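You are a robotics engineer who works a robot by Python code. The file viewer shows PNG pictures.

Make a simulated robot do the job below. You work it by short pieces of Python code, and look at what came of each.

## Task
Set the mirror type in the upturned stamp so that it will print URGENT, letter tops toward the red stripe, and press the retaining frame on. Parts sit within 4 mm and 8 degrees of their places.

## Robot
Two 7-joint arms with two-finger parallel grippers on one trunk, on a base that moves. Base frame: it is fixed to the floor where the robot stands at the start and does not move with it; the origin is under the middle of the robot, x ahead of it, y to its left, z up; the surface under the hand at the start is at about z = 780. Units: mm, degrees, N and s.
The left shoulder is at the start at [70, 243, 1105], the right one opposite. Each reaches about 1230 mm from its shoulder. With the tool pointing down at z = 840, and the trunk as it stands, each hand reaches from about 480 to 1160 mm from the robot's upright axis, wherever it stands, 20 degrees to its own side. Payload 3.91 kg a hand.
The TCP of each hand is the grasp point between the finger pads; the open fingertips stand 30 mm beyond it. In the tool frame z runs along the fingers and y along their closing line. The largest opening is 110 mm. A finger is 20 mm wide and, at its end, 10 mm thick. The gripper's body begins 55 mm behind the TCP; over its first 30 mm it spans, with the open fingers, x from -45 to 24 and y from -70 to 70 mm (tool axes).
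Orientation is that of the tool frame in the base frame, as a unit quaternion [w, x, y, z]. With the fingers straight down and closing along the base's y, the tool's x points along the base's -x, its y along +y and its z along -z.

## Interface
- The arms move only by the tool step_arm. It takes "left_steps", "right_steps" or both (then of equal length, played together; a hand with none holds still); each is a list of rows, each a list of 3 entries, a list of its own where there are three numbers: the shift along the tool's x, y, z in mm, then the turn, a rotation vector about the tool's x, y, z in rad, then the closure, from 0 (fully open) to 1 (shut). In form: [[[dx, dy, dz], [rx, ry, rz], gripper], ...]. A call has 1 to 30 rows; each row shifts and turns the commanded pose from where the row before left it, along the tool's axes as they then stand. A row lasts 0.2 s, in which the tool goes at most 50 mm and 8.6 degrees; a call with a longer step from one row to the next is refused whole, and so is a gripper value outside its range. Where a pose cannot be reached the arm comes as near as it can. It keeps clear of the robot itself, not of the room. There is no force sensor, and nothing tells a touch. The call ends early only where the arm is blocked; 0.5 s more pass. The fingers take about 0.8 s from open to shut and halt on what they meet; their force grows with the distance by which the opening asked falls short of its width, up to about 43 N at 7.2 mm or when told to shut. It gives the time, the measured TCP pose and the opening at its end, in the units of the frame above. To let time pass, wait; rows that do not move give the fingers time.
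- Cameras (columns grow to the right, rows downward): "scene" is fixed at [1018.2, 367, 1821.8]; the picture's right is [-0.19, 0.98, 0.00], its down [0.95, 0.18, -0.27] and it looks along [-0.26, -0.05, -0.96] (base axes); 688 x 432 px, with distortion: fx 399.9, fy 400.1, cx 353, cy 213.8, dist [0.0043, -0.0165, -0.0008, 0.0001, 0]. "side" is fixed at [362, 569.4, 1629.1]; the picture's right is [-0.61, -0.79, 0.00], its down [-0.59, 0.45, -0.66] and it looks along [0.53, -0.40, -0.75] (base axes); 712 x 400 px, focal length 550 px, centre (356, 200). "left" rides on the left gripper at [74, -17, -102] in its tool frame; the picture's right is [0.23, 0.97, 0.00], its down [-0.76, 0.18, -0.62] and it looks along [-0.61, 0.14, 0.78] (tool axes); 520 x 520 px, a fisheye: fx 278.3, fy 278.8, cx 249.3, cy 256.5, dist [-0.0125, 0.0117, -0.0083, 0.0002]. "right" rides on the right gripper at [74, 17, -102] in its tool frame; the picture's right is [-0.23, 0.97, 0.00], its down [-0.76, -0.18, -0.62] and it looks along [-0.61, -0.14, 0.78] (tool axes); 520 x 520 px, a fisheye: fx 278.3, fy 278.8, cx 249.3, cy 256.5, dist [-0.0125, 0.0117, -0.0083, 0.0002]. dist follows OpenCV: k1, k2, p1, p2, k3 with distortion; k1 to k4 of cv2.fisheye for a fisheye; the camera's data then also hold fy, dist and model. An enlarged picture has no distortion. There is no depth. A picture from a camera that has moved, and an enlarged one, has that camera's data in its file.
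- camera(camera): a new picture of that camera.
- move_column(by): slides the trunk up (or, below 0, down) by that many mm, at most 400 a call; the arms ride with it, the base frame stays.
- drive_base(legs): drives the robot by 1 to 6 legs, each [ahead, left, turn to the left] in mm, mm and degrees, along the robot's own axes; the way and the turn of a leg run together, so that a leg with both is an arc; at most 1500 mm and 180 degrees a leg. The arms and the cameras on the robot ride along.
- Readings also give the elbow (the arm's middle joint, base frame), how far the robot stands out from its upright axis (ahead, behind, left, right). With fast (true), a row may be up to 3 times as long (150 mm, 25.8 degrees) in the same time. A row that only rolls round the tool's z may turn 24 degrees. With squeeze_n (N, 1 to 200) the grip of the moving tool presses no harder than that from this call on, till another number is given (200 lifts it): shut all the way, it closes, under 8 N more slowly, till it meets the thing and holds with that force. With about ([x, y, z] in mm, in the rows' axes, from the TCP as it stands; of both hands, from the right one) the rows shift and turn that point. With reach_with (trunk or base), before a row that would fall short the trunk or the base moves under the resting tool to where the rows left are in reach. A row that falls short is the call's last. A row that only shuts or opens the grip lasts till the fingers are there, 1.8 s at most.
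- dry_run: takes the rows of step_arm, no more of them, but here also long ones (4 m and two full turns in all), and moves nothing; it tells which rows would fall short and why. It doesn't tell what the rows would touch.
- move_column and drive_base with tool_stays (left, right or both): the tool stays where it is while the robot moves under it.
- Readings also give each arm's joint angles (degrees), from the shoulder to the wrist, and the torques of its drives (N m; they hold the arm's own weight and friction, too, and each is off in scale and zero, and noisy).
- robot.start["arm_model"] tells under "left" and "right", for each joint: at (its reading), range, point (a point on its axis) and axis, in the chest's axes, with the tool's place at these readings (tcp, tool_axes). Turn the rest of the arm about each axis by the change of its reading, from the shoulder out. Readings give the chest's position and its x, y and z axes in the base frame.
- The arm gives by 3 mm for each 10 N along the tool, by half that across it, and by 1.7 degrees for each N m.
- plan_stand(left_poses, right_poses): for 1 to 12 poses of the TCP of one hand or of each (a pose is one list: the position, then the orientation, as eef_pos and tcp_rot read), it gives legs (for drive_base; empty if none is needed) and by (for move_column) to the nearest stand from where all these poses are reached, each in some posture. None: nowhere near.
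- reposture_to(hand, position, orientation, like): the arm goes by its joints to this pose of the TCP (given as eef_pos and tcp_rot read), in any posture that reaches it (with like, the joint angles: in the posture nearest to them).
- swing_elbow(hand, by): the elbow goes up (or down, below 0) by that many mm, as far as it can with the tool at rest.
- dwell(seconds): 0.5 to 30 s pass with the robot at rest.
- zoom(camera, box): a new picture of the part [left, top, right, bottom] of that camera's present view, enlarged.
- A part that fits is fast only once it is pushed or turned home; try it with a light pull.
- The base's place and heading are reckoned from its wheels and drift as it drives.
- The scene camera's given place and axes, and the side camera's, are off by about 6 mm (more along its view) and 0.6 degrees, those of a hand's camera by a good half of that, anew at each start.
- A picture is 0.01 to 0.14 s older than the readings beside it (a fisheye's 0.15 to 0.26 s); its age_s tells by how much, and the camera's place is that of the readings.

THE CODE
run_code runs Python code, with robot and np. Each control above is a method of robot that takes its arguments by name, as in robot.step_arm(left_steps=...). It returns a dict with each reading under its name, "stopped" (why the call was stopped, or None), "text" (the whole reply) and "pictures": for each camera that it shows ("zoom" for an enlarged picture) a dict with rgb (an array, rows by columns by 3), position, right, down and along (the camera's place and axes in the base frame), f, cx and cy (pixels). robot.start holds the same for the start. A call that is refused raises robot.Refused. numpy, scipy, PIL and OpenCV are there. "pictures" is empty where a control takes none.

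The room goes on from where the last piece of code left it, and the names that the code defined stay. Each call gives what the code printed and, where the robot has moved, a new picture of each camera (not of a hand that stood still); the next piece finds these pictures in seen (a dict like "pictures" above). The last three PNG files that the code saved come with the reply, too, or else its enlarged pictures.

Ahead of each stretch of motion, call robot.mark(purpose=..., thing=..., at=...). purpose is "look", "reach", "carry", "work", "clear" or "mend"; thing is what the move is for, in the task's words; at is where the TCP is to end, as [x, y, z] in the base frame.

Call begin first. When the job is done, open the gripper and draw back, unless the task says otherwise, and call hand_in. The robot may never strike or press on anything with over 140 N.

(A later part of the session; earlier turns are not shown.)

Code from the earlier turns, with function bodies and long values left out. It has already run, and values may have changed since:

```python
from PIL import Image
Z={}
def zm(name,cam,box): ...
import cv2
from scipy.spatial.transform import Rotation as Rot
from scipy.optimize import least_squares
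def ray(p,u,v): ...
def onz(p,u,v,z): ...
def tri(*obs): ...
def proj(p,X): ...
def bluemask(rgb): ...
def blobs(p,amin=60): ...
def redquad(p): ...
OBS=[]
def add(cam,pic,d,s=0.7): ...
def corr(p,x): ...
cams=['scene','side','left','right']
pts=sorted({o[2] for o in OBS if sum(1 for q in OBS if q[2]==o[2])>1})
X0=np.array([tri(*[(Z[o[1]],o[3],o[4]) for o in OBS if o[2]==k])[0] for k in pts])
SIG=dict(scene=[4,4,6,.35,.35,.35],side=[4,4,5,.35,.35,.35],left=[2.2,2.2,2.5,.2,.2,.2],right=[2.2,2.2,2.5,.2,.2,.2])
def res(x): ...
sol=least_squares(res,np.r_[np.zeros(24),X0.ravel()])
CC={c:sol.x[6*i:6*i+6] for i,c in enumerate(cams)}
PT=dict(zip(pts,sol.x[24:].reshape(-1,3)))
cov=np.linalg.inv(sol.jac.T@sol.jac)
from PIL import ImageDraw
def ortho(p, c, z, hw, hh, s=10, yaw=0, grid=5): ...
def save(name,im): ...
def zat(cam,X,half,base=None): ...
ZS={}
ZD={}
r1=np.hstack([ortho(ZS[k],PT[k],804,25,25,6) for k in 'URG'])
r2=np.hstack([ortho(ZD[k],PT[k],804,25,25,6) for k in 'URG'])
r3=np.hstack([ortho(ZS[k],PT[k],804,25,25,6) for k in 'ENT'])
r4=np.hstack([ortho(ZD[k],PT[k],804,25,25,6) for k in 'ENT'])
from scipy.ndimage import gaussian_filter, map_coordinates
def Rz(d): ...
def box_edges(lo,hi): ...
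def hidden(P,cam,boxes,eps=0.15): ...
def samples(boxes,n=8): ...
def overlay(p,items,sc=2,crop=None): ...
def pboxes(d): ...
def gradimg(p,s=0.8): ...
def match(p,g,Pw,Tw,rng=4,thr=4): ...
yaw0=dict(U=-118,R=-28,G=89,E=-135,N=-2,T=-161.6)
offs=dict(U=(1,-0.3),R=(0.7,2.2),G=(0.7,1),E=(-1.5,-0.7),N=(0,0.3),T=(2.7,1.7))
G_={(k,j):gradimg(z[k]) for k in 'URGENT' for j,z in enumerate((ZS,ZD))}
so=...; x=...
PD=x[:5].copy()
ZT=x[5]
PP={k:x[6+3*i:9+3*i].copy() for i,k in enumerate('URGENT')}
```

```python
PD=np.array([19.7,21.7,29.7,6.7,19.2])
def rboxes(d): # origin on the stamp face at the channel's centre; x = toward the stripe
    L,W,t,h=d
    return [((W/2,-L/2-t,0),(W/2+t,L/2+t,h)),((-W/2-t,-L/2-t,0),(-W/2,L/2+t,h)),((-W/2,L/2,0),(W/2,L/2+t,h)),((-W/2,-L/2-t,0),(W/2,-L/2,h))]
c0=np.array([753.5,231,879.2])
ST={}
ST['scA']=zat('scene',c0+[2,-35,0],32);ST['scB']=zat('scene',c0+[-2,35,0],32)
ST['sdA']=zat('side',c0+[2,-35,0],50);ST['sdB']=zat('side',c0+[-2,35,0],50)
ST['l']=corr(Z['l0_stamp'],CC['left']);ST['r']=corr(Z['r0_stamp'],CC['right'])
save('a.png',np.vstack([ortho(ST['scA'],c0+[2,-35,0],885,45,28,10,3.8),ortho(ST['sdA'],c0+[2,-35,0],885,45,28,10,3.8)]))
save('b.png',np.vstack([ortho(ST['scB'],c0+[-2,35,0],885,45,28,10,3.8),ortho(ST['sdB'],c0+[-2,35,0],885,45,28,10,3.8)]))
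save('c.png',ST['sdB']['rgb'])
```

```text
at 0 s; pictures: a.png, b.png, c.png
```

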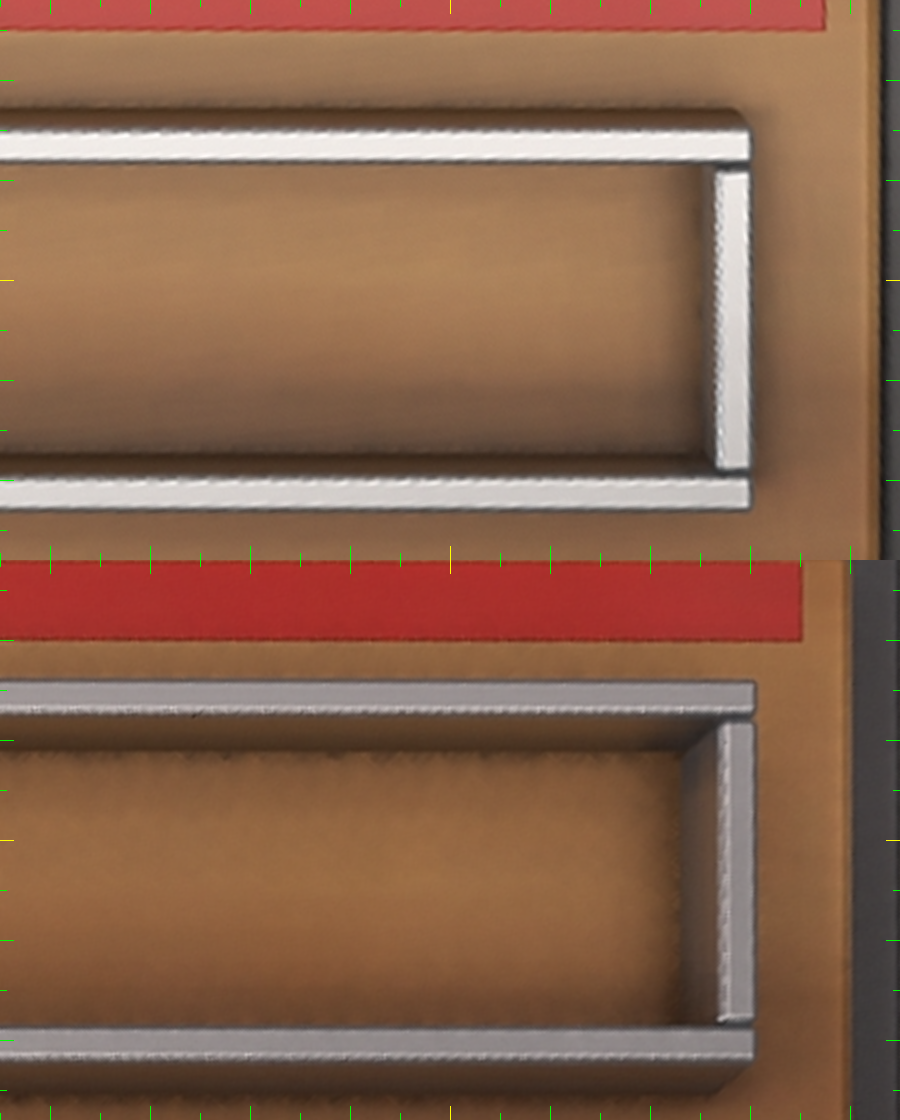

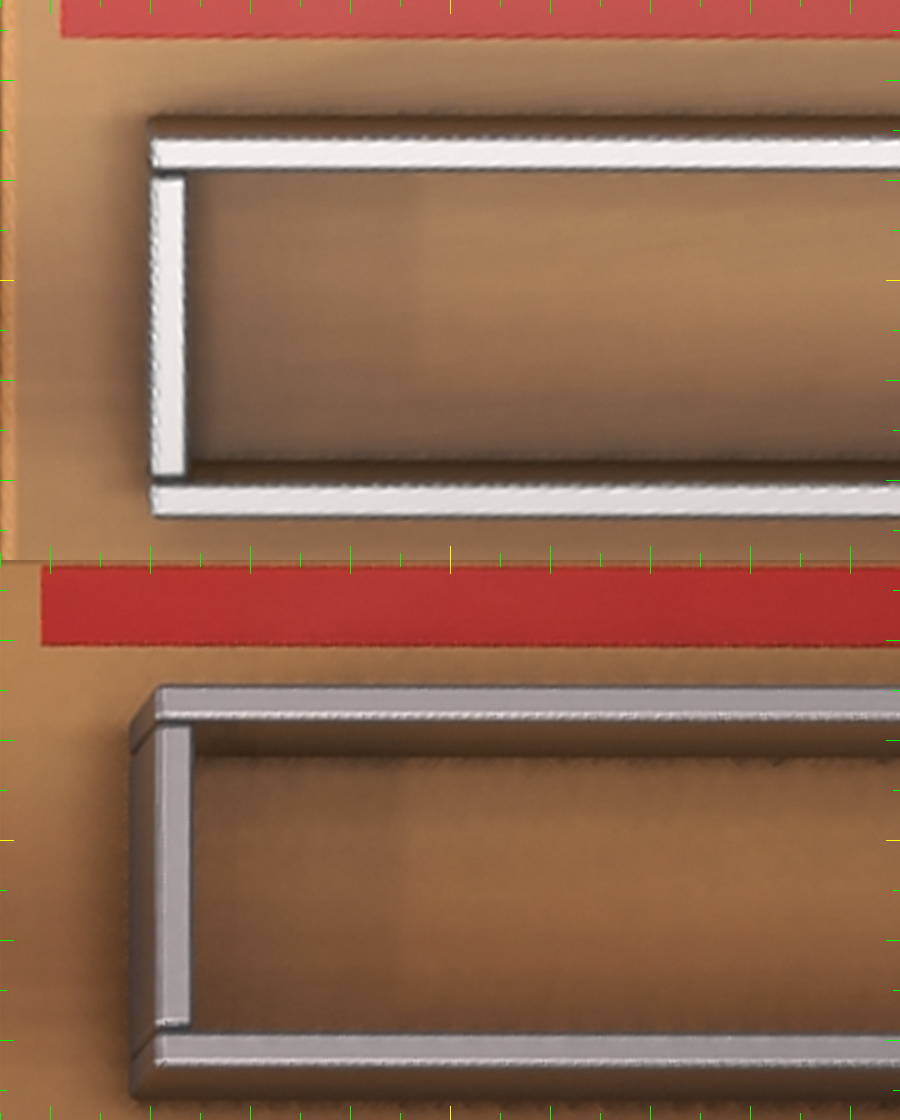

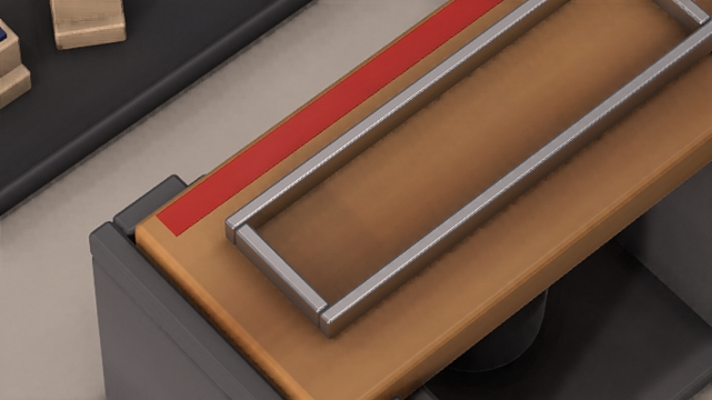

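```python
f0=np.array([1097,385,790.])
FR={}
FR['sc']=zat('scene',f0,55);FR['sd']=zat('side',f0,60)
def gam(im,g=0.55): return (255*(im/255.)**g).astype(np.uint8)
save('a.png',gam(np.vstack([ortho(FR['sc'],f0,790,80,32,7,94),ortho(FR['sd'],f0,790,80,32,7,94)])))
save('b.png',gam(np.array(Image.fromarray(FR['sd']['rgb']).resize((1246,700),Image.BICUBIC))))
p=robot.zoom(camera='side',box=[480,30,600,130])['pictures']['zoom'];save('c.png',gam(p['rgb'],0.7))
```

```text
at 0 s; pictures: a.png, b.png, c.png
```

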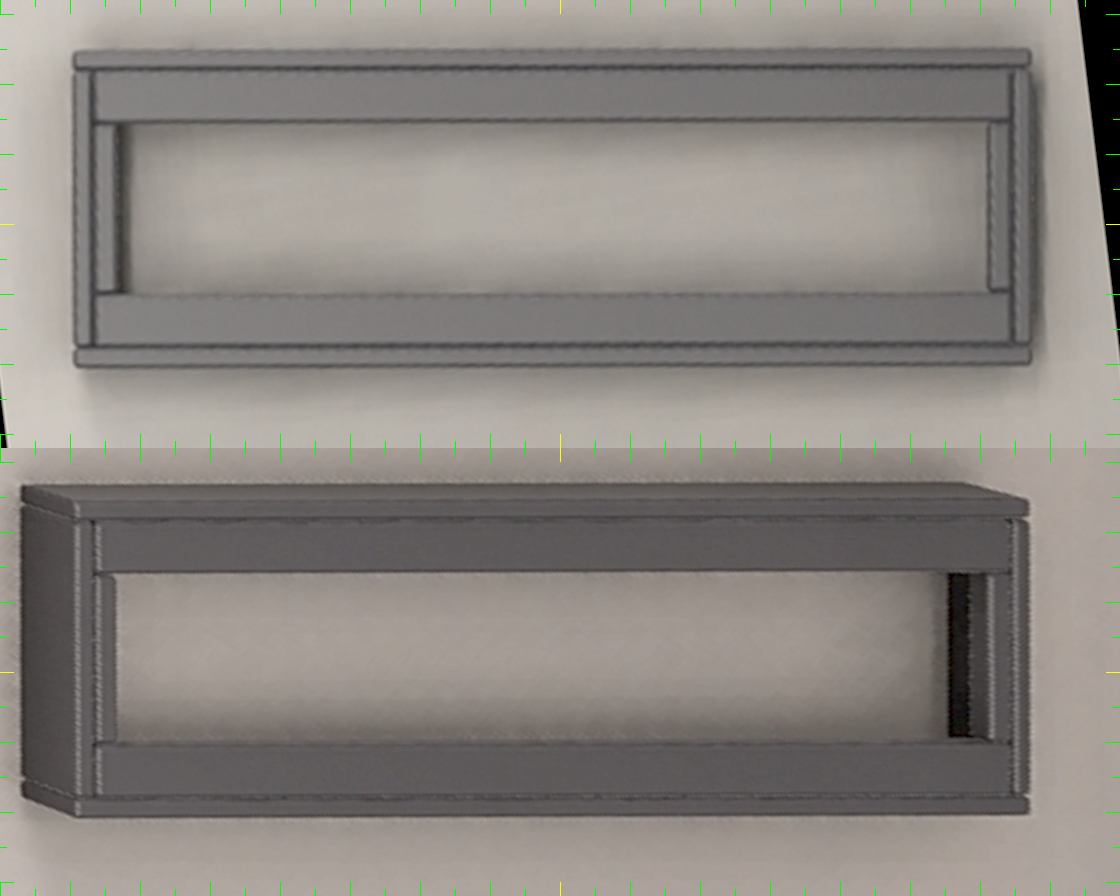

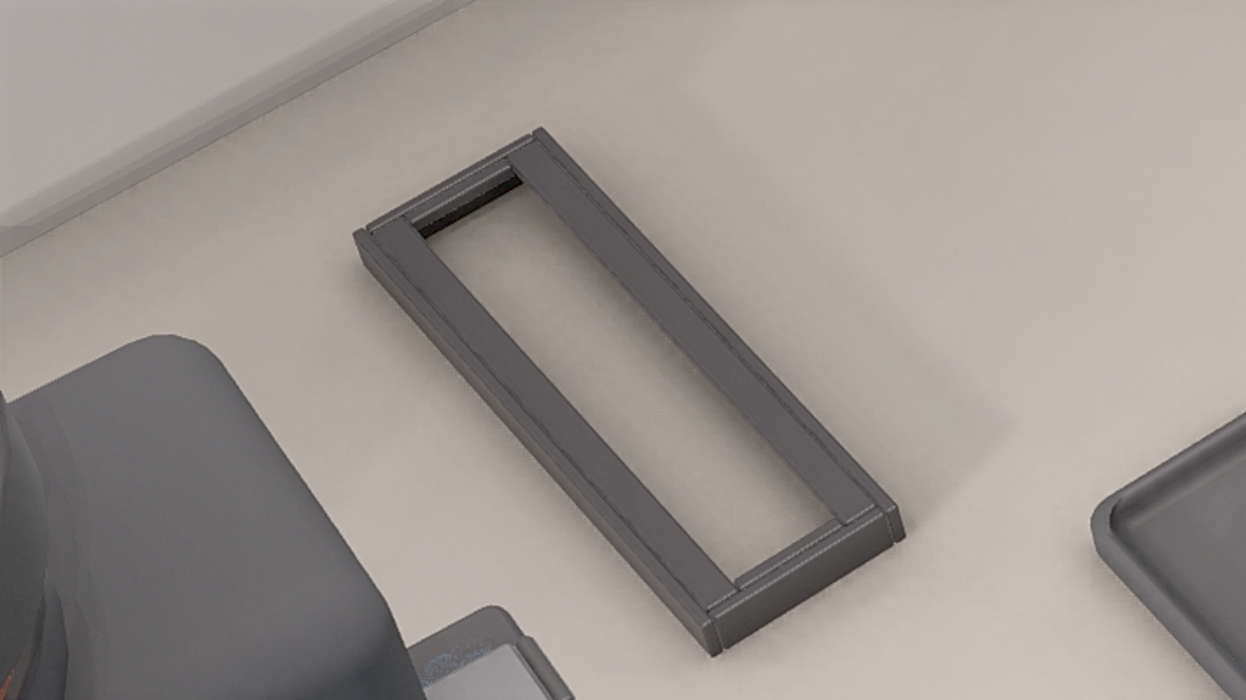

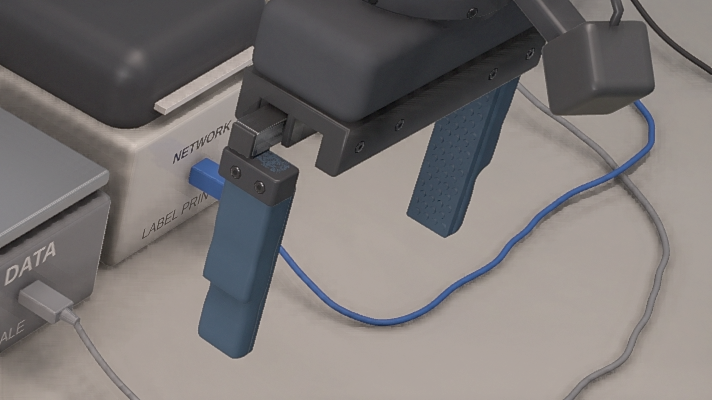

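```python
def Rq(q): return Rot.from_quat([q[1],q[2],q[3],q[0]]).as_matrix()
def fboxes(w): return [((-10,w/2,-10),(10,w/2+10,30)),((-10,-w/2-10,-10),(10,-w/2,30))]
S=robot.start
ims=[]
for h in ('right','left'):
    R=Rq(S[h+'_tcp_rot']);t=np.array(S[h+'_eef_pos'])
    for cam in ('side','scene'):
        for sg in (1,-1):
            X=t+R@np.array([0,sg*60,15.])
            try:
                p=zat(cam,X,50)
                ims.append(overlay(p,[(fboxes(110),R,t,(0,255,0))],1,(X,150)))
            except Exception as e: print(h,cam,sg,e);ims.append(np.zeros((300,300,3),np.uint8))
save('a.png',gam(np.vstack([np.hstack(ims[:4]),np.hstack(ims[4:])]),0.7))
h='left';R=Rq(S[h+'_tcp_rot']);t=np.array(S[h+'_eef_pos'])
LF=[robot.zoom(camera='left',box=b)['pictures']['zoom'] for b in ([70,160,180,270],[315,200,425,310])]
save('b.png',gam(np.hstack([overlay(p,[(fboxes(110),R,t,(0,255,0))],1) for p in LF]),0.7))
print(S['text'])
```

```text
time_s: 0.0
left_eef_pos: [713.8, 566.0, 1137.4]
left_tcp_rot: [0.0, -0.001, 1.0, 0.0]
left_width: 110.0
left_joint angles: [89.1, 69.9, -63.2, 96.9, 92.6, -115.4, 27.5]
left_joint torques: [32.92, -0.78, 18.18, -1.07, 0.19, -0.11, -0.3]
left_elbow: [285.9, 737.4, 1116.4]
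right_eef_pos: [737.6, -60.6, 1120.1]
right_tcp_rot: [0.0, 0.0, 1.0, -0.001]
right_width: 109.9
right_joint angles: [87.6, 29.8, -63.1, 102.2, -87.0, 115.3, -107.5]
right_joint torques: [62.02, 0.89, 15.38, -0.81, -0.1, -0.46, -0.04]
right_elbow: [554.7, -483.4, 1096.8]
trunk travel left (down, up): [-550.0, 390.0]
robot x, y, heading: [0.1, 3.4, -0.2]
stands out: [795.0, 270.0, 829.0, 571.0]
chest position: [10.6, 3.9, 1103.2]
chest axes: [[1.0, 0.0, -0.0094], [0.0, 1.0, -0.003], [0.0094, 0.003, 1.0]]
at 0 s; pictures: a.png, b.png
```

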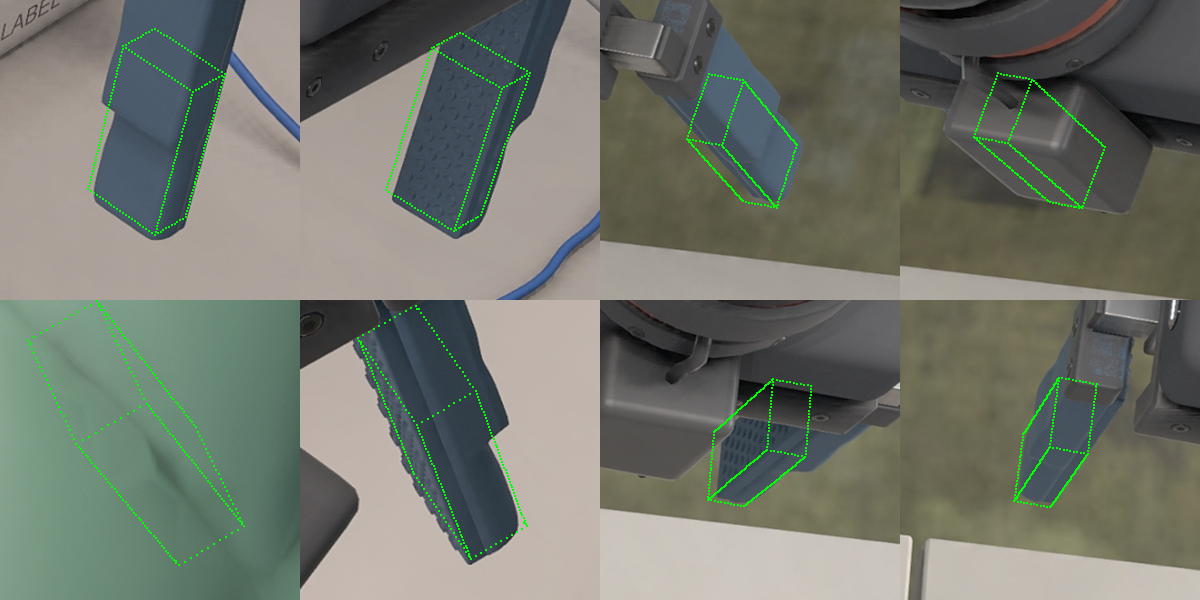

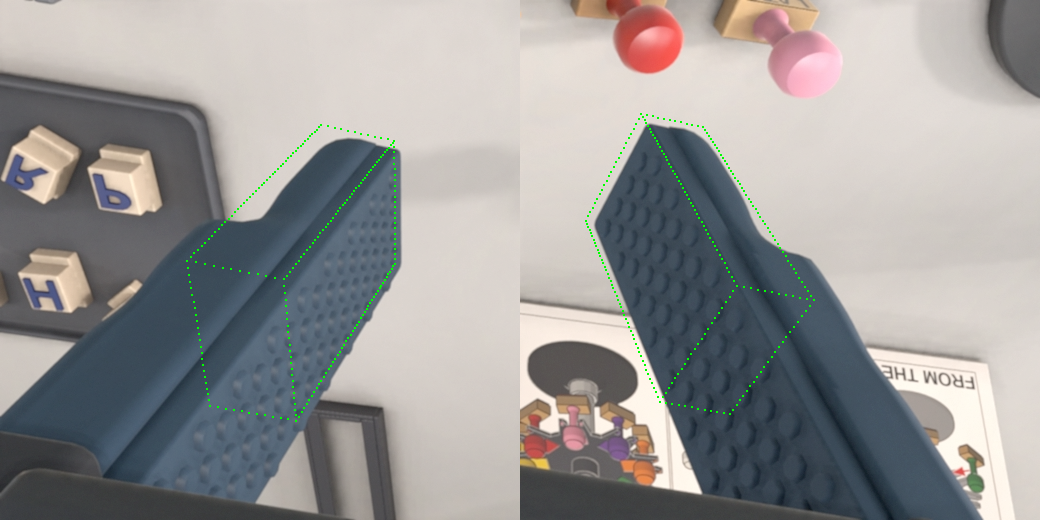

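```python
D0=np.diag([-1.,1,-1])
def Rt(phi): return Rz(phi)@D0
def clo(w): return float(np.clip(1-w/110.,0,1))
CMD=dict(p=np.array(S['left_eef_pos'],float),R=Rq(S['left_tcp_rot']),phi=0.0,g=0.0)
def rows_for(poses,p=None,R=None):
    p=CMD['p'] if p is None else p;R=CMD['R'] if R is None else R;rows=[]
    for q,Q,g in poses:
        rows.append([(R.T@(q-p)).tolist(),Rot.from_matrix(R.T@Q).as_rotvec().tolist(),float(g)]);p,R=q,Q
    return rows
CH=np.array([749.4,230.9,879.2]);CY=3.92
def slot(i,ch=None,cy=None): # i=0 is U, at the -y end
    ch=CH if ch is None else ch;cy=CY if cy is None else cy
    return ch+Rz(cy)@np.array([0,(i-2.5)*20.3,0])
PHI={k:PP[k][2]+90 for k in 'URENT'};PHI['G']=PP['G'][2]-90
print(PHI)
def seq(keys):
    out=[];ph=0
    for k in keys:
        i='URGENT'.index(k);pl=CY+90 if k!='G' else CY-90
        for pos,f in ((np.r_[PP[k][:2],823],PHI[k]),(slot(i)+[0,0,40],pl)):
            out.append((pos+[0,0,60],Rt((ph+f)/2),0.7));out.append((pos,Rt(f),0.7));ph=f
    return out
for ks in ('TN','E','G','RU'):
    r=robot.dry_run(left_steps=rows_for(seq(ks)));print(ks,r['text'])
r=robot.dry_run(left_steps=rows_for([(np.array([1095.8,387.3,860]),Rt(4.1),.5),(np.array([1095.8,387.3,812]),Rt(4.1),.5)]));print('frame',r['text'])
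```

```text
{'U': np.float64(-28.090640752382072), 'R': np.float64(62.54434033601868), 'E': np.float64(-42.92750208563456), 'N': np.float64(88.64281316101227), 'T': np.float64(-70.87509499858439), 'G': np.float64(-1.8911640045101876)}
TN every row is in reach
E every row is in reach
G every row is in reach
RU every row is in reach
frame every row is in reach
at 0 s; pictures: scene, side
```

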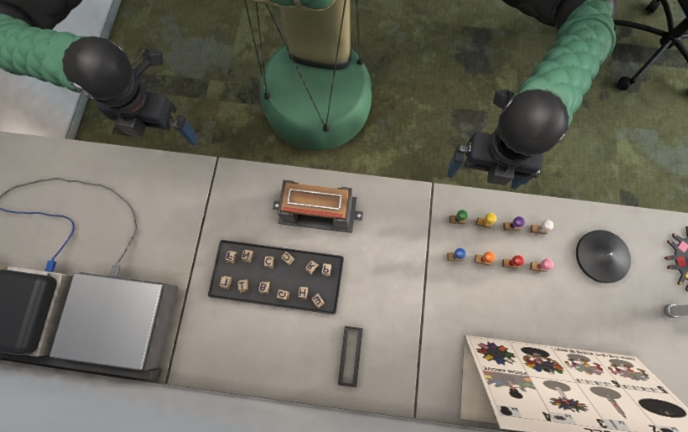

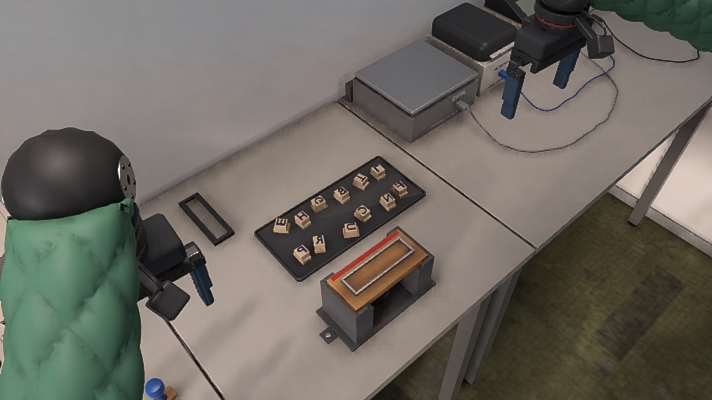

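```python
def trap(t,a=0.25):
    t=np.clip(t,0,1);v=1/(1-a)
    return np.where(t<a,v*t*t/(2*a),np.where(t>1-a,1-v*(1-t)**2/(2*a),v*(t-a/2)))
def bez(C,n=400):
    t=np.linspace(0,1,n)[:,None];C=[np.array(c,float)[None]+0*t for c in C]
    while len(C)>1: C=[(1-t)*a+t*b for a,b in zip(C[:-1],C[1:])]
    return C[0]
def path(ctrl,phi1,g1,vmax=42,turn=(0.0,1.0),gt=(0.0,0.7),nmin=3,tilt=None):
    P=bez([CMD['p']]+list(ctrl));s=np.r_[0,np.cumsum(np.linalg.norm(np.diff(P,axis=0),axis=1))]+np.arange(len(P))*1e-9
    R0=CMD['R'];phi0=CMD['phi'];E0=Rot.from_matrix(Rt(phi0).T@R0).as_rotvec();E1=np.zeros(3) if tilt is None else np.array(tilt)
    for n in range(nmin,70):
        t=np.arange(1,n+1)/n;u=trap(t)*s[-1]
        Q=np.stack([np.interp(u,s,P[:,k]) for k in range(3)],1)
        w=trap((t-turn[0])/(turn[1]-turn[0]),0.15);F=phi0+(phi1-phi0)*w
        G=CMD['g']+(g1-CMD['g'])*np.clip((t-gt[0])/(gt[1]-gt[0]),0,1)
        if np.linalg.norm(np.diff(np.vstack([CMD['p'],Q]),axis=0),axis=1).max()<=vmax and abs(np.diff(np.r_[phi0,F])).max()<=8.4: break
    return [(q,Rt(f)@Rot.from_rotvec(E0+(E1-E0)*ww).as_matrix(),g) for q,f,g,ww in zip(Q,F,G,w)],phi1
LAST={}
def play(poses,phi=None,**kw):
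    assert len(poses)<=30,len(poses)
    r=robot.step_arm(left_steps=rows_for(poses),**kw)
    CMD.update(p=poses[-1][0].copy(),R=poses[-1][1].copy(),g=poses[-1][2])
    if phi is not None: CMD['phi']=phi
    LAST.clear();LAST.update(r);report(r);return r
def report(r):
    p=np.array(r['left_eef_pos']);R=Rq(r['left_tcp_rot'])
    print('t',r['time_s'],'stopped',r['stopped'],'pos',p,'err',p-CMD['p'],'rot err',np.degrees(Rot.from_matrix(R@CMD['R'].T).as_rotvec()),'w',r['left_width'])
    print('  j',r['left_joint angles'],'tq',r['left_joint torques'],'elbow',r['left_elbow'],'base',r['robot x, y, heading'],'chest',r['chest position'])
def grasp_xy(k,off=2.5):
    sg=-1 if k=='G' else 1
    return PP[k][:2]+sg*off*Rt(PHI[k])[:2,0]
tgt=np.r_[grasp_xy('T'),862.]
poses,ph=path([CMD['p']+[90,-160,-60],tgt+[-25,45,130],tgt],PHI['T'],clo(34))
print(len(poses))
robot.mark(purpose="reach",thing="type piece T",at=np.r_[tgt[:2],823.5].tolist())
r=play(poses,ph)
```

```text
20
t 5.1 stopped None pos [979.1  89.4 863.7] err [-1.62 -0.89  1.7 ] rot err [-0.19  0.13 -0.  ] w 33.9
  j [82.5, 21.9, -81.3, 66.5, 81.1, -92.0, -27.0] tq [57.99, -0.84, 18.2, 1.29, 0.27, -0.18, -0.32] elbow [583.4, 411.0, 1049.6] base [0.1, 3.4, -0.2] chest [12.6, -0.5, 1109.6]
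at 5 s; pictures: scene, left, side
```

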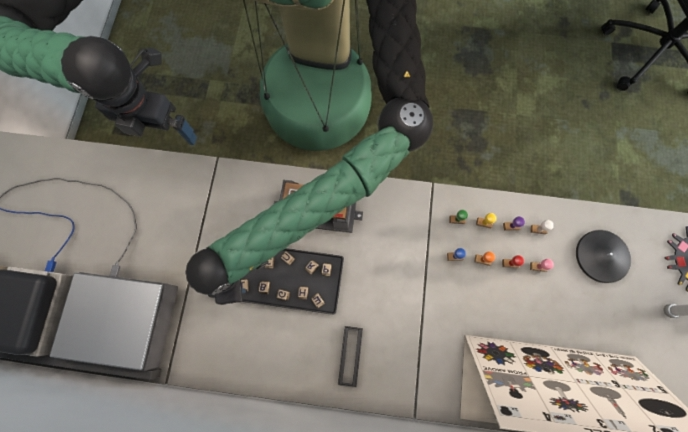

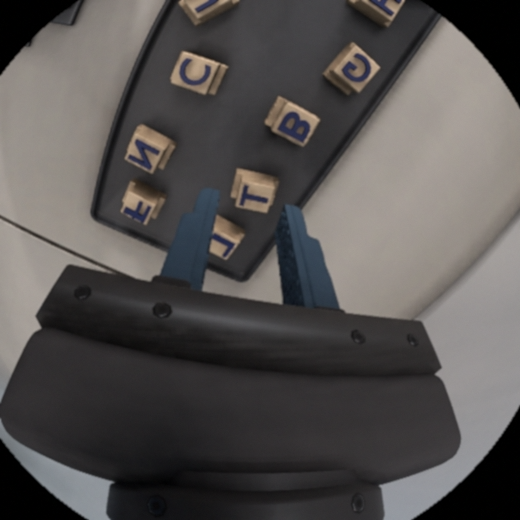

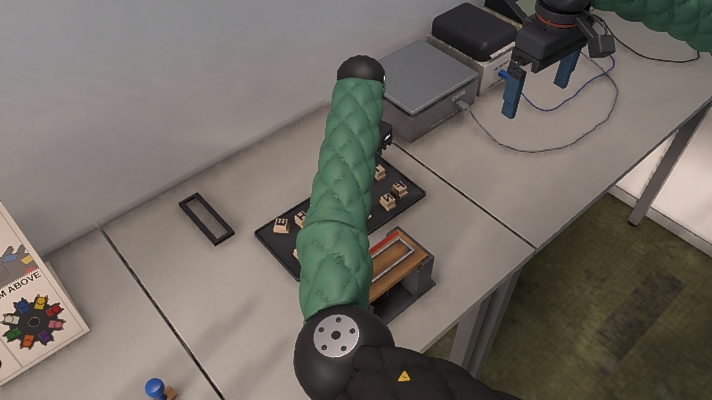

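```python
def camtool(p,pos,R): return R.T@(np.array(p['position'])-pos), R.T@np.stack([p['right'],p['down'],p['along']],1)
np.set_printoptions(precision=3,suppress=True,linewidth=150)
p=seen['left'];print(p['position'],p['age_s'])
print('vs reading',camtool(p,np.array(r['left_eef_pos']),Rq(r['left_tcp_rot'])))
print('vs cmd',camtool(p,CMD['p'],CMD['R']))
print('start',camtool(S['pictures']['left'],np.array(S['left_eef_pos']),Rq(S['left_tcp_rot'])))
print(r['left_tcp_rot'])
c=robot.camera(camera='left');print(c['text']);print(c['pictures']['left']['position'],c.keys())
def hz(u,v,h=45): return robot.zoom(camera='left',box=[int(u-h),int(v-h),int(u+h),int(v+h)])['pictures']['zoom']
V1=dict(T=hz(252,205,55),N=hz(150,170,60),B=hz(320,95,65),C=hz(200,70,50))
for k,p in V1.items(): print(k,p['position'],p['f'])
it=lambda k:(pboxes(PD),Rz(PP[k][2]),np.r_[PP[k][:2],784.2],(0,255,0))
Rm=Rq(r['left_tcp_rot']);pm=np.array(r['left_eef_pos'])
save('a.png',overlay(V1['T'],[it('T'),(fboxes(33.9),Rm,pm,(255,0,0))],2))
save('b.png',np.hstack([overlay(V1['N'],[it('N')],1),overlay(V1['B'],[it('G')],1)]))
```

```text
[937.6 154.1 965.8] 0.211
vs reading (array([  74.489,  -18.345, -102.214]), array([[ 0.229, -0.761, -0.608],
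       [ 0.973,  0.179,  0.142],
       [ 0.   , -0.624,  0.781]]))
vs cmd (array([  74.415,  -19.835, -103.8  ]), array([[ 0.229, -0.759, -0.609],
       [ 0.973,  0.181,  0.14 ],
       [ 0.004, -0.625,  0.78 ]]))
start (array([  72.331,  -15.455, -103.1  ]), array([[ 0.227, -0.763, -0.605],
       [ 0.974,  0.178,  0.14 ],
       [ 0.001, -0.621,  0.783]]))
[0.0, 0.58, 0.815, -0.002]
taken
[937.6 154.1 965.8] dict_keys(['stopped', 'text', 'taken', 'pictures'])
T [937.6 154.1 965.8] 1231.3
N [937.6 154.1 965.8] 884.6
B [937.6 154.1 965.8] 611.6
C [937.6 154.1 965.8] 749.6
at 5 s; pictures: a.png, b.png
```

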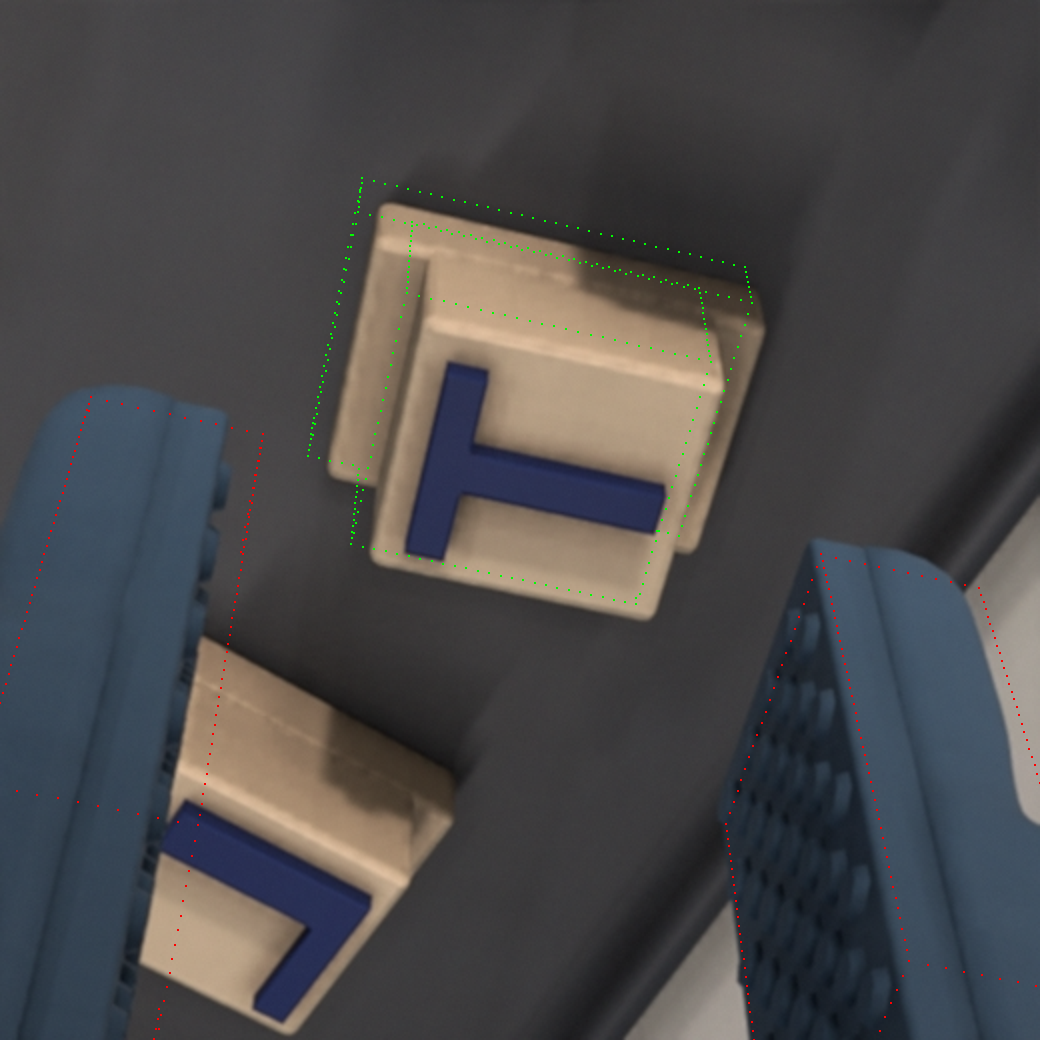

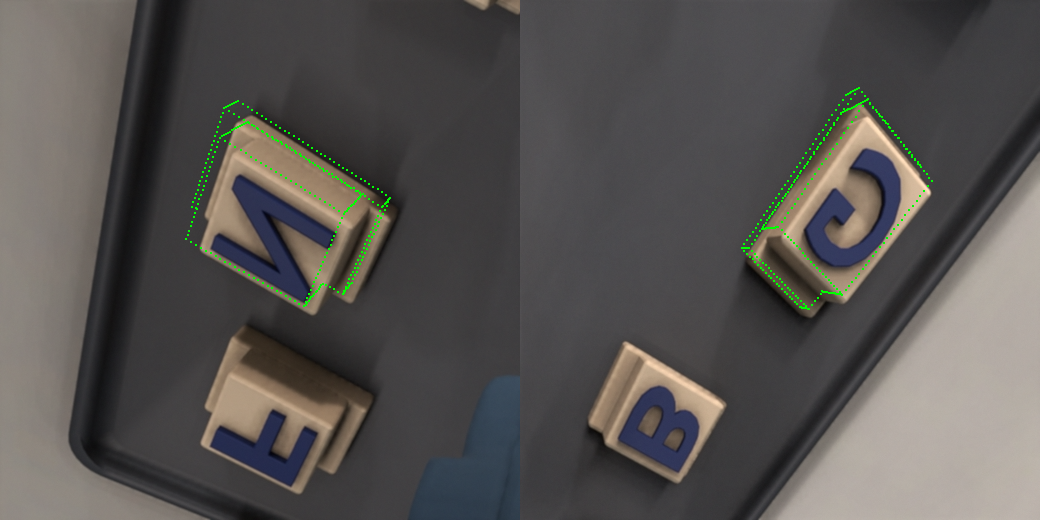

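```python
A0=(camtool(seen['left'],pm,Rm)[1]+camtool(S['pictures']['left'],np.array(S['left_eef_pos']),Rq(S['left_tcp_rot']))[1])/2
A0=Rot.from_matrix(A0).as_matrix();C0=np.array([74,-17,-102.])
def place_cam(p,c,A):
    q=dict(p);q['position']=np.array(c);q['right'],q['down'],q['along']=A[:,0],A[:,1],A[:,2];return q
fo=[(V1['T'],33.9,-1,1,(228/2,412/2)),(V1['T'],33.9,1,1,(812/2,539/2)),(V1['T'],33.9,1,-1,(719/2,815/2)),
    (LF[0],110,-1,1,(400,150)),(LF[0],110,-1,-1,(400,267)),(LF[1],110,1,1,(128,123)),(LF[1],110,1,-1,(74,225))]
def rs(x):
    A=Rot.from_rotvec(np.radians(x[3:6])).as_matrix()@A0;r=[]
    for p,w,sy,sx,uv in fo: r+=list((proj(place_cam(p,C0+x[:3],A),np.array([sx*x[7],sy*(w/2+x[6]),30.]))[0]-uv)/1.2)
    return np.r_[r,x[:3]/2.0,x[3:6]/0.22,(x[6]-0.6)/0.6,(x[7]-9.7)/0.4]
so=least_squares(rs,[0,0,0,0,0,0,.5,10]);print(so.x,so.fun[:14])
HC=C0+so.x[:3];HA=Rot.from_rotvec(np.radians(so.x[3:6])).as_matrix()@A0
def intool(p): return place_cam(p,HC,HA)
def fit_pose(pics,boxes,R,t,rngs=(14,10,6,4,3),dof='xyzw',thr=5,n=10,prior=None,occl=None,edges=None):
    # fits R,t of a box model in the pictures' frame. dof: xyz shifts, u v w turns about the model's axes
    G=[gradimg(p,1.0) for p in pics];P,T=samples(boxes,n) if edges is None else edges
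    idx=['xyzuvw'.index(c) for c in dof];x=np.zeros(6)
    def pose(x): return R@Rot.from_rotvec(np.radians(x[3:])).as_matrix(),t+R@x[:3]
    for rng in rngs:
        Rc,tc=pose(x);M=[]
        for p,g in zip(pics,G):
            vis=~hidden(P,Rc.T@(p['position']-tc),boxes);Pw=P@Rc.T+tc
            if occl is not None:
                for ob,oR,ot in occl: vis&=~hidden((Pw-ot)@oR,oR.T@(p['position']-ot),ob,-0.6)
            q,nn,ok,gm=match(p,g,Pw,T@Rc.T,rng,thr);M.append((p,vis&ok,q,nn))
        def f(y):
            z=x.copy();z[idx]=y;Rc,tc=pose(z)
            r=np.concatenate([((proj(p,P[s]@Rc.T+tc)-q[s])*nn[s]).sum(1) for p,s,q,nn in M if s.any()])
            return r if prior is None else np.r_[r,(z/np.array(prior))[idx]]
        so=least_squares(f,x[idx],loss='soft_l1',f_scale=0.8);x[idx]=so.x
    Rc,tc=pose(x);return Rc,tc,(float(np.median(abs(so.fun))),len(so.fun))
def fing(w): return [((-10,w/2,-60),(10,w/2+10,30)),((-10,-w/2-10,-60),(10,-w/2,30))]
def w2t(Rw,tw,R,p): return R.T@Rw,R.T@(tw-p)
def tcp_from_cam(p):
    A=np.stack([p['right'],p['down'],p['along']],1);R=Rot.from_matrix(A@A0.T).as_matrix();return R,np.array(p['position'])-R@C0
Rc_,pc_=tcp_from_cam(V1['T']);print('tcp by camera data',pc_)
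Rp,tp=w2t(Rz(PP['T'][2]),np.r_[PP['T'][:2],784.2],Rc_,pc_);print('guess',tp)
Rp,tp,e=fit_pose([intool(V1['T'])],pboxes(PD),Rp,tp,occl=[(fing(34),np.eye(3),np.zeros(3))],rngs=(18,12,8,5,3))
print('T in tool',tp,Rp,e)
save('a.png',overlay(intool(V1['T']),[(pboxes(PD),Rp,tp,(0,255,0)),(fboxes(33.9),np.eye(3),np.zeros(3),(255,0,0))],2))
```

```text
[ 0.057  0.193 -1.887  0.062  0.017 -0.019  0.875  9.926] [ 0.199  0.33   0.348 -0.042  0.181 -3.77  -0.376 -0.421 -0.152  1.934  0.306  0.608 -0.709  2.149]
tcp by camera data [977.844  89.331 864.043]
guess [-2.229  3.242 79.844]
T in tool [-4.061  4.999 79.691] [[-0.007 -1.    -0.004]
 [-1.     0.007 -0.003]
 [ 0.003  0.004 -1.   ]] (0.48191952867047133, 151)
at 5 s; pictures: a.png
```

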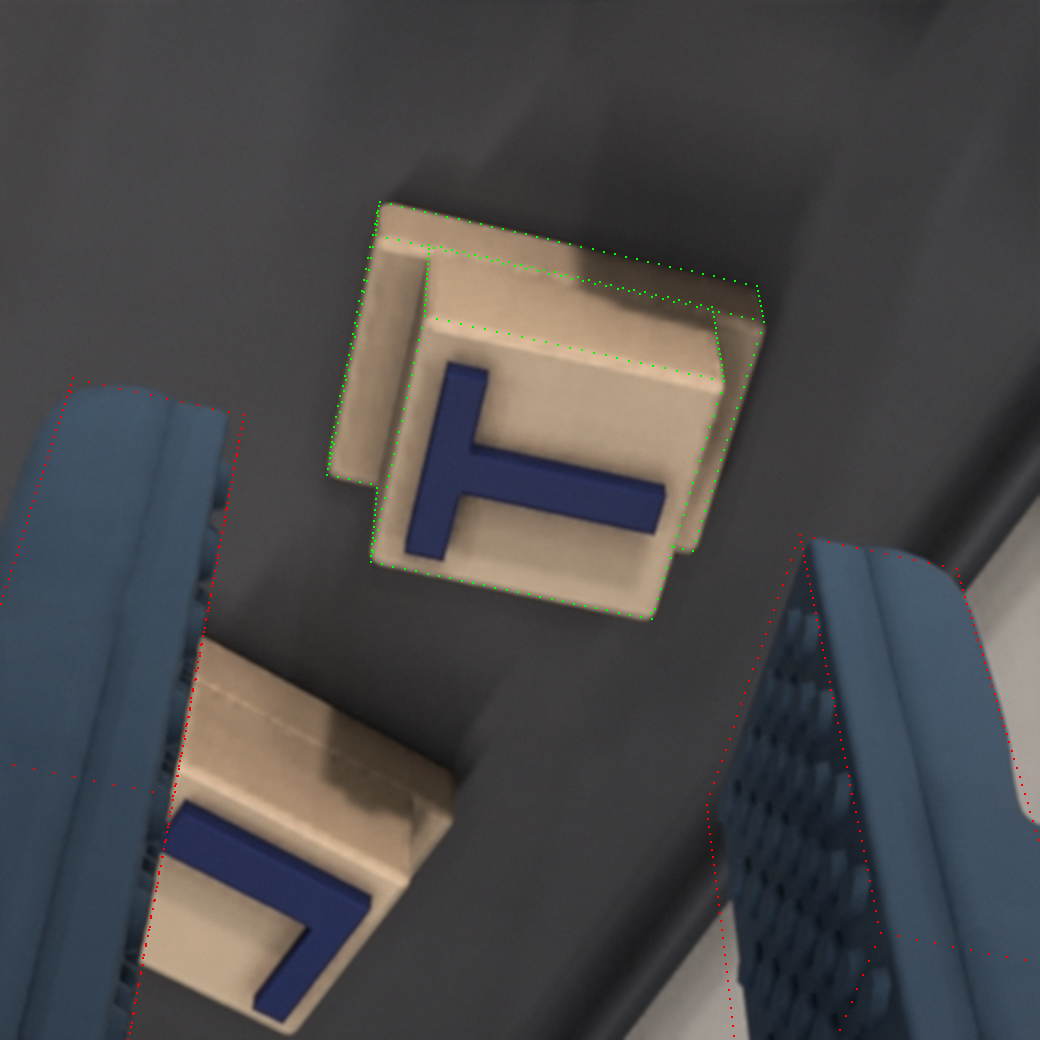

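```python
def letter_obs(pics,R,p,keys,tol=25):
    obs=[]
    for pic in pics:
        q=intool(pic);r_=pic['rgb'].astype(float)
        m=((r_[...,2]-r_[...,1]>14)&(r_[...,1]-r_[...,0]<14)&(r_[...,2]-r_[...,0]>14)).astype(np.uint8)
        m=cv2.morphologyEx(m,cv2.MORPH_OPEN,np.ones((2,2),np.uint8))
        n,l,s,c=cv2.connectedComponentsWithStats(m)
        for k in keys:
            uv=proj(q,R.T@(PT[k]-p))[0]
            if not(35<uv[0]<485 and 35<uv[1]<485): continue
            best=[i for i in range(1,n) if s[i,4]>300 and np.linalg.norm(c[i]-uv)<tol]
            if len(best)==1: obs.append((q,k,c[best[0]]-0.5,s[best[0],4]))
    return obs
def pnp(obs,R,p,rs_=0.25):
    def f(x):
        Q=Rot.from_rotvec(np.radians(x[3:])).as_matrix()@R
        return np.r_[np.concatenate([(proj(q,Q.T@(PT[k]-[0,0,0.2]-p-x[:3]))[0]-uv)/1.2 for q,k,uv,a in obs]),x[3:]/rs_]
    so=least_squares(f,np.zeros(6),loss='soft_l1');return Rot.from_rotvec(np.radians(so.x[3:])).as_matrix()@R,p+so.x[:3],so
ob=letter_obs(V1.values(),Rc_,pc_,'TNFBGC',35);print([(k,a) for q,k,uv,a in ob])
Rw,pw,so=pnp(ob,Rc_,pc_);print(pw,so.x,so.fun)
print('T in tool',Rw.T@(np.r_[PP['T'][:2],784.2]-pw))
```

```text
[('T', np.int32(4339)), ('N', np.int32(5068)), ('F', np.int32(3007)), ('B', np.int32(3227)), ('G', np.int32(4171)), ('C', np.int32(4418))]
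[976.267  89.805 862.204] [-1.578  0.474 -1.839 -0.094  0.176 -0.143] [-0.162 -1.306 -0.942  0.01  -0.345  0.433  1.549 -0.446  0.086  0.29   0.498  0.871 -0.376  0.703 -0.574]
T in tool [-3.149  4.848 77.991]
at 5 s; pictures: none, as the robot has not moved
```

```python
np.set_printoptions(precision=2,suppress=True,linewidth=150)
def yaw_of(R): M=R@D0;return np.degrees(np.arctan2(M[1,0],M[0,0]))
def relabel(R,p):
    CMD['phi']+=(yaw_of(R)-CMD['phi']+180)%360-180;CMD['R']=R.copy();CMD['p']=np.array(p,float)
def hold(g,n=1): return [(CMD['p'].copy(),CMD['R'].copy(),g)]*n
GZ=39.5
def pick(k,tp,dyaw=0.0,off=2.5):
    sg=-1 if k=='G' else 1
    W=CMD['p']+CMD['R']@tp;phi=CMD['phi']+dyaw
    tgt=W-Rt(phi)@np.array([-sg*off,0,GZ])
    poses,ph=path([tgt+[0,0,32],tgt+[0,0,20],tgt],phi,CMD['g'],vmax=12,turn=(0,0.6))
    poses+=[(poses[-1][0],poses[-1][1],clo(12))]
    robot.mark(purpose="reach",thing="type piece "+k,at=tgt.tolist())
    return play(poses,ph)
relabel(Rot.from_matrix([Rw,Rc_,Rm]).mean().as_matrix(),[976.4,89.8,862.5])
r=pick('T',np.array([-3.4,4.9,78.5]),0.0)
H1=hz(255,232,52)
Rp,tp,e=fit_pose([intool(H1)],pboxes(PD),Rp,np.array([-2.5,0,39.5]),occl=[(fing(22),np.eye(3),np.zeros(3))],rngs=(18,12,8,5,3));print(tp,Rp,e)
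save('a.png',overlay(intool(H1),[(pboxes(PD),Rp,tp,(0,255,0))],2))
```

```text
t 7.1 stopped None pos [983.8  91.1 825.4] err [2.68 0.91 1.91] rot err [ 0.51 -0.08  0.1 ] w 20.6
  j [80.5, 21.2, -81.9, 64.9, 79.2, -90.2, -27.8] tq [59.03, -0.06, 18.0, 1.8, 0.22, -0.2, -0.27] elbow [580.7, 402.0, 1029.2] base [0.1, 3.4, -0.2] chest [12.7, -0.5, 1109.6]
[-5.05  0.11 42.23] [[-0.02 -1.   -0.  ]
 [-1.    0.02 -0.  ]
 [ 0.    0.   -1.  ]] (0.5294624016492346, 46)
at 7 s; pictures: scene, left, side, a.png
```

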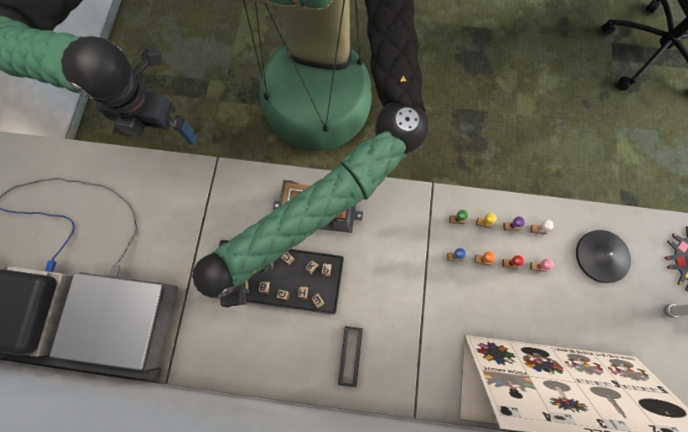

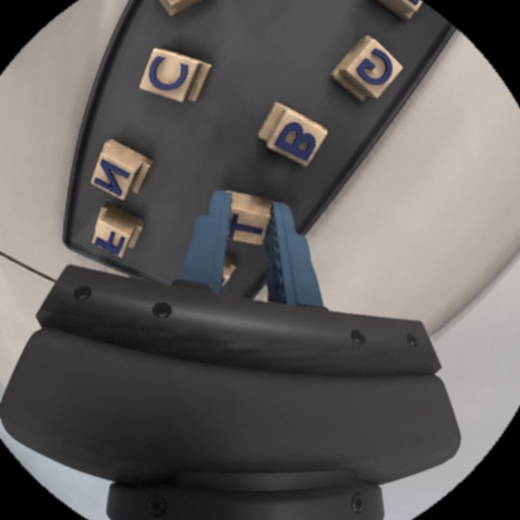

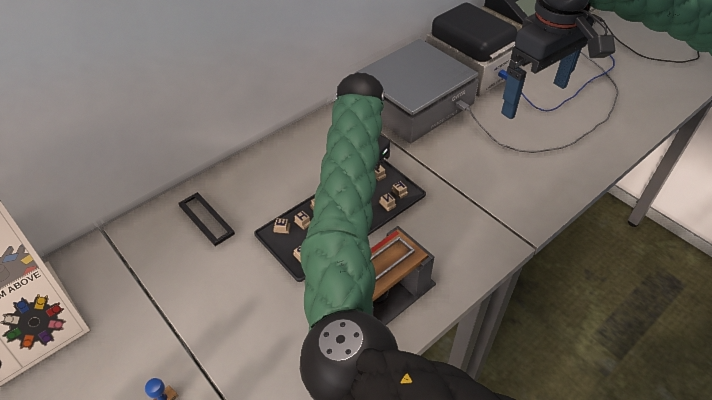

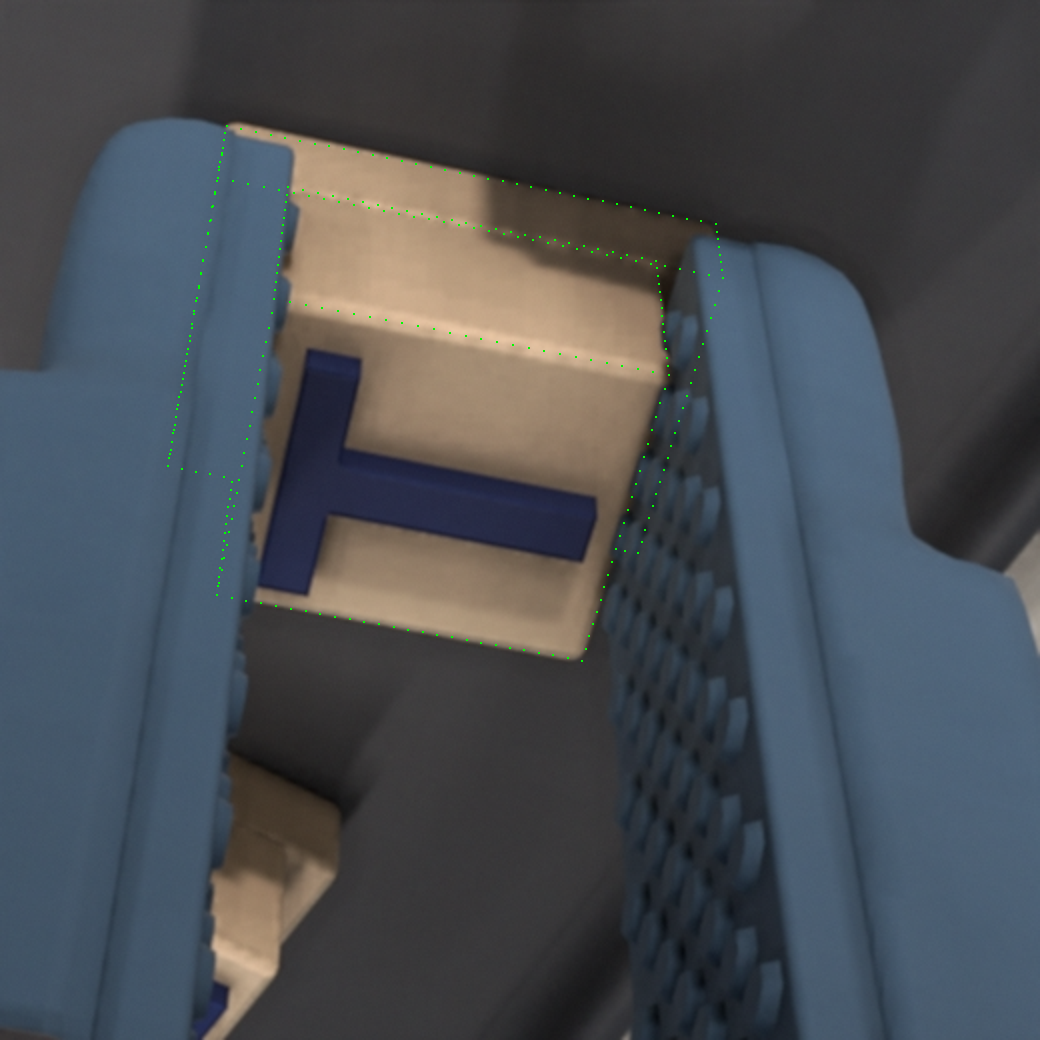

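```python
FULL=S['pictures']['left']
def zoom_at(Xt,h):
    u,v=proj(intool(FULL),Xt)[0]
    if not(20<u<500 and 15<v<500): return None
    return hz(np.clip(u,h,520-h),np.clip(v,h,520-h),h)
def locate(keys,R=None,p=None,verbose=True):
    R=CMD['R'] if R is None else R;p=CMD['p'] if p is None else p;ob=[]
    for k in keys:
        Xt=R.T@(PT[k]-p);u,v=proj(intool(FULL),Xt)[0]
        if not(30<u<490 and 22<v<262): continue
        pic=zoom_at(Xt,42);o=letter_obs([pic],R,p,[k],70)
        ob+=o
    Rw,pw,so=pnp(ob,R,p)
    if verbose: print('letters',[k for q,k,uv,a in ob],'shift',so.x,'res',so.fun[:-3])
    return Rw,pw
Rw,pw=locate('NFCBG');print(pw,tcp_from_cam(H1)[1])
Rp0,tp0=w2t(Rz(PP['T'][2]),np.r_[PP['T'][:2],784.2],Rw,pw);print(tp0,Rp0)
Rp,tp,e=fit_pose([intool(H1)],pboxes(PD),Rp0,tp0,dof='xyw',occl=[(fing(22),np.eye(3),np.zeros(3))],rngs=(18,12,8,5,3));print(tp,Rp,e)
save('a.png',overlay(intool(H1),[(pboxes(PD),Rp,tp,(0,255,0))],2))
```

```text
letters ['N', 'F', 'C', 'B', 'G'] shift [-0.5   1.31  1.29 -0.01  0.12 -0.11] res [-1.81 -0.19  0.14 -0.38 -0.25  1.95  3.29 -0.6  -0.31  0.39]
[980.62  91.5  824.79] [984.45  92.51 825.86]
[-3.69 -0.21 40.59] [[-0. -1.  0.]
 [-1.  0. -0.]
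 [ 0. -0. -1.]]
Traceback (most recent call last):
  File "code20", line 19, in <module>
    Rp,tp,e=fit_pose([intool(H1)],pboxes(PD),Rp0,tp0,dof='xyw',occl=[(fing(22),np.eye(3),np.zeros(3))],rngs=(18,12,8,5,3));print(tp,Rp,e)
            ~~~~~~~~^^^^^^^^^^^^^^^^^^^^^^^^^^^^^^^^^^^^^^^^^^^^^^^^^^^^^^^^^^^^^^^^^^^^^^^^^^^^^^^^^^^^^^^^^^^^^^^^^^^^^^
  File "code17", line 31, in fit_pose
    so=least_squares(f,x[idx],loss='soft_l1',f_scale=0.8);x[idx]=so.x
  File "code17", line 29, in f
    r=np.concatenate([((proj(p,P[s]@Rc.T+tc)-q[s])*nn[s]).sum(1) for p,s,q,nn in M if s.any()])
ValueError: need at least one array to concatenate
at 7 s; pictures: 064_zoom.png, 065_zoom.png, 066_zoom.png
```

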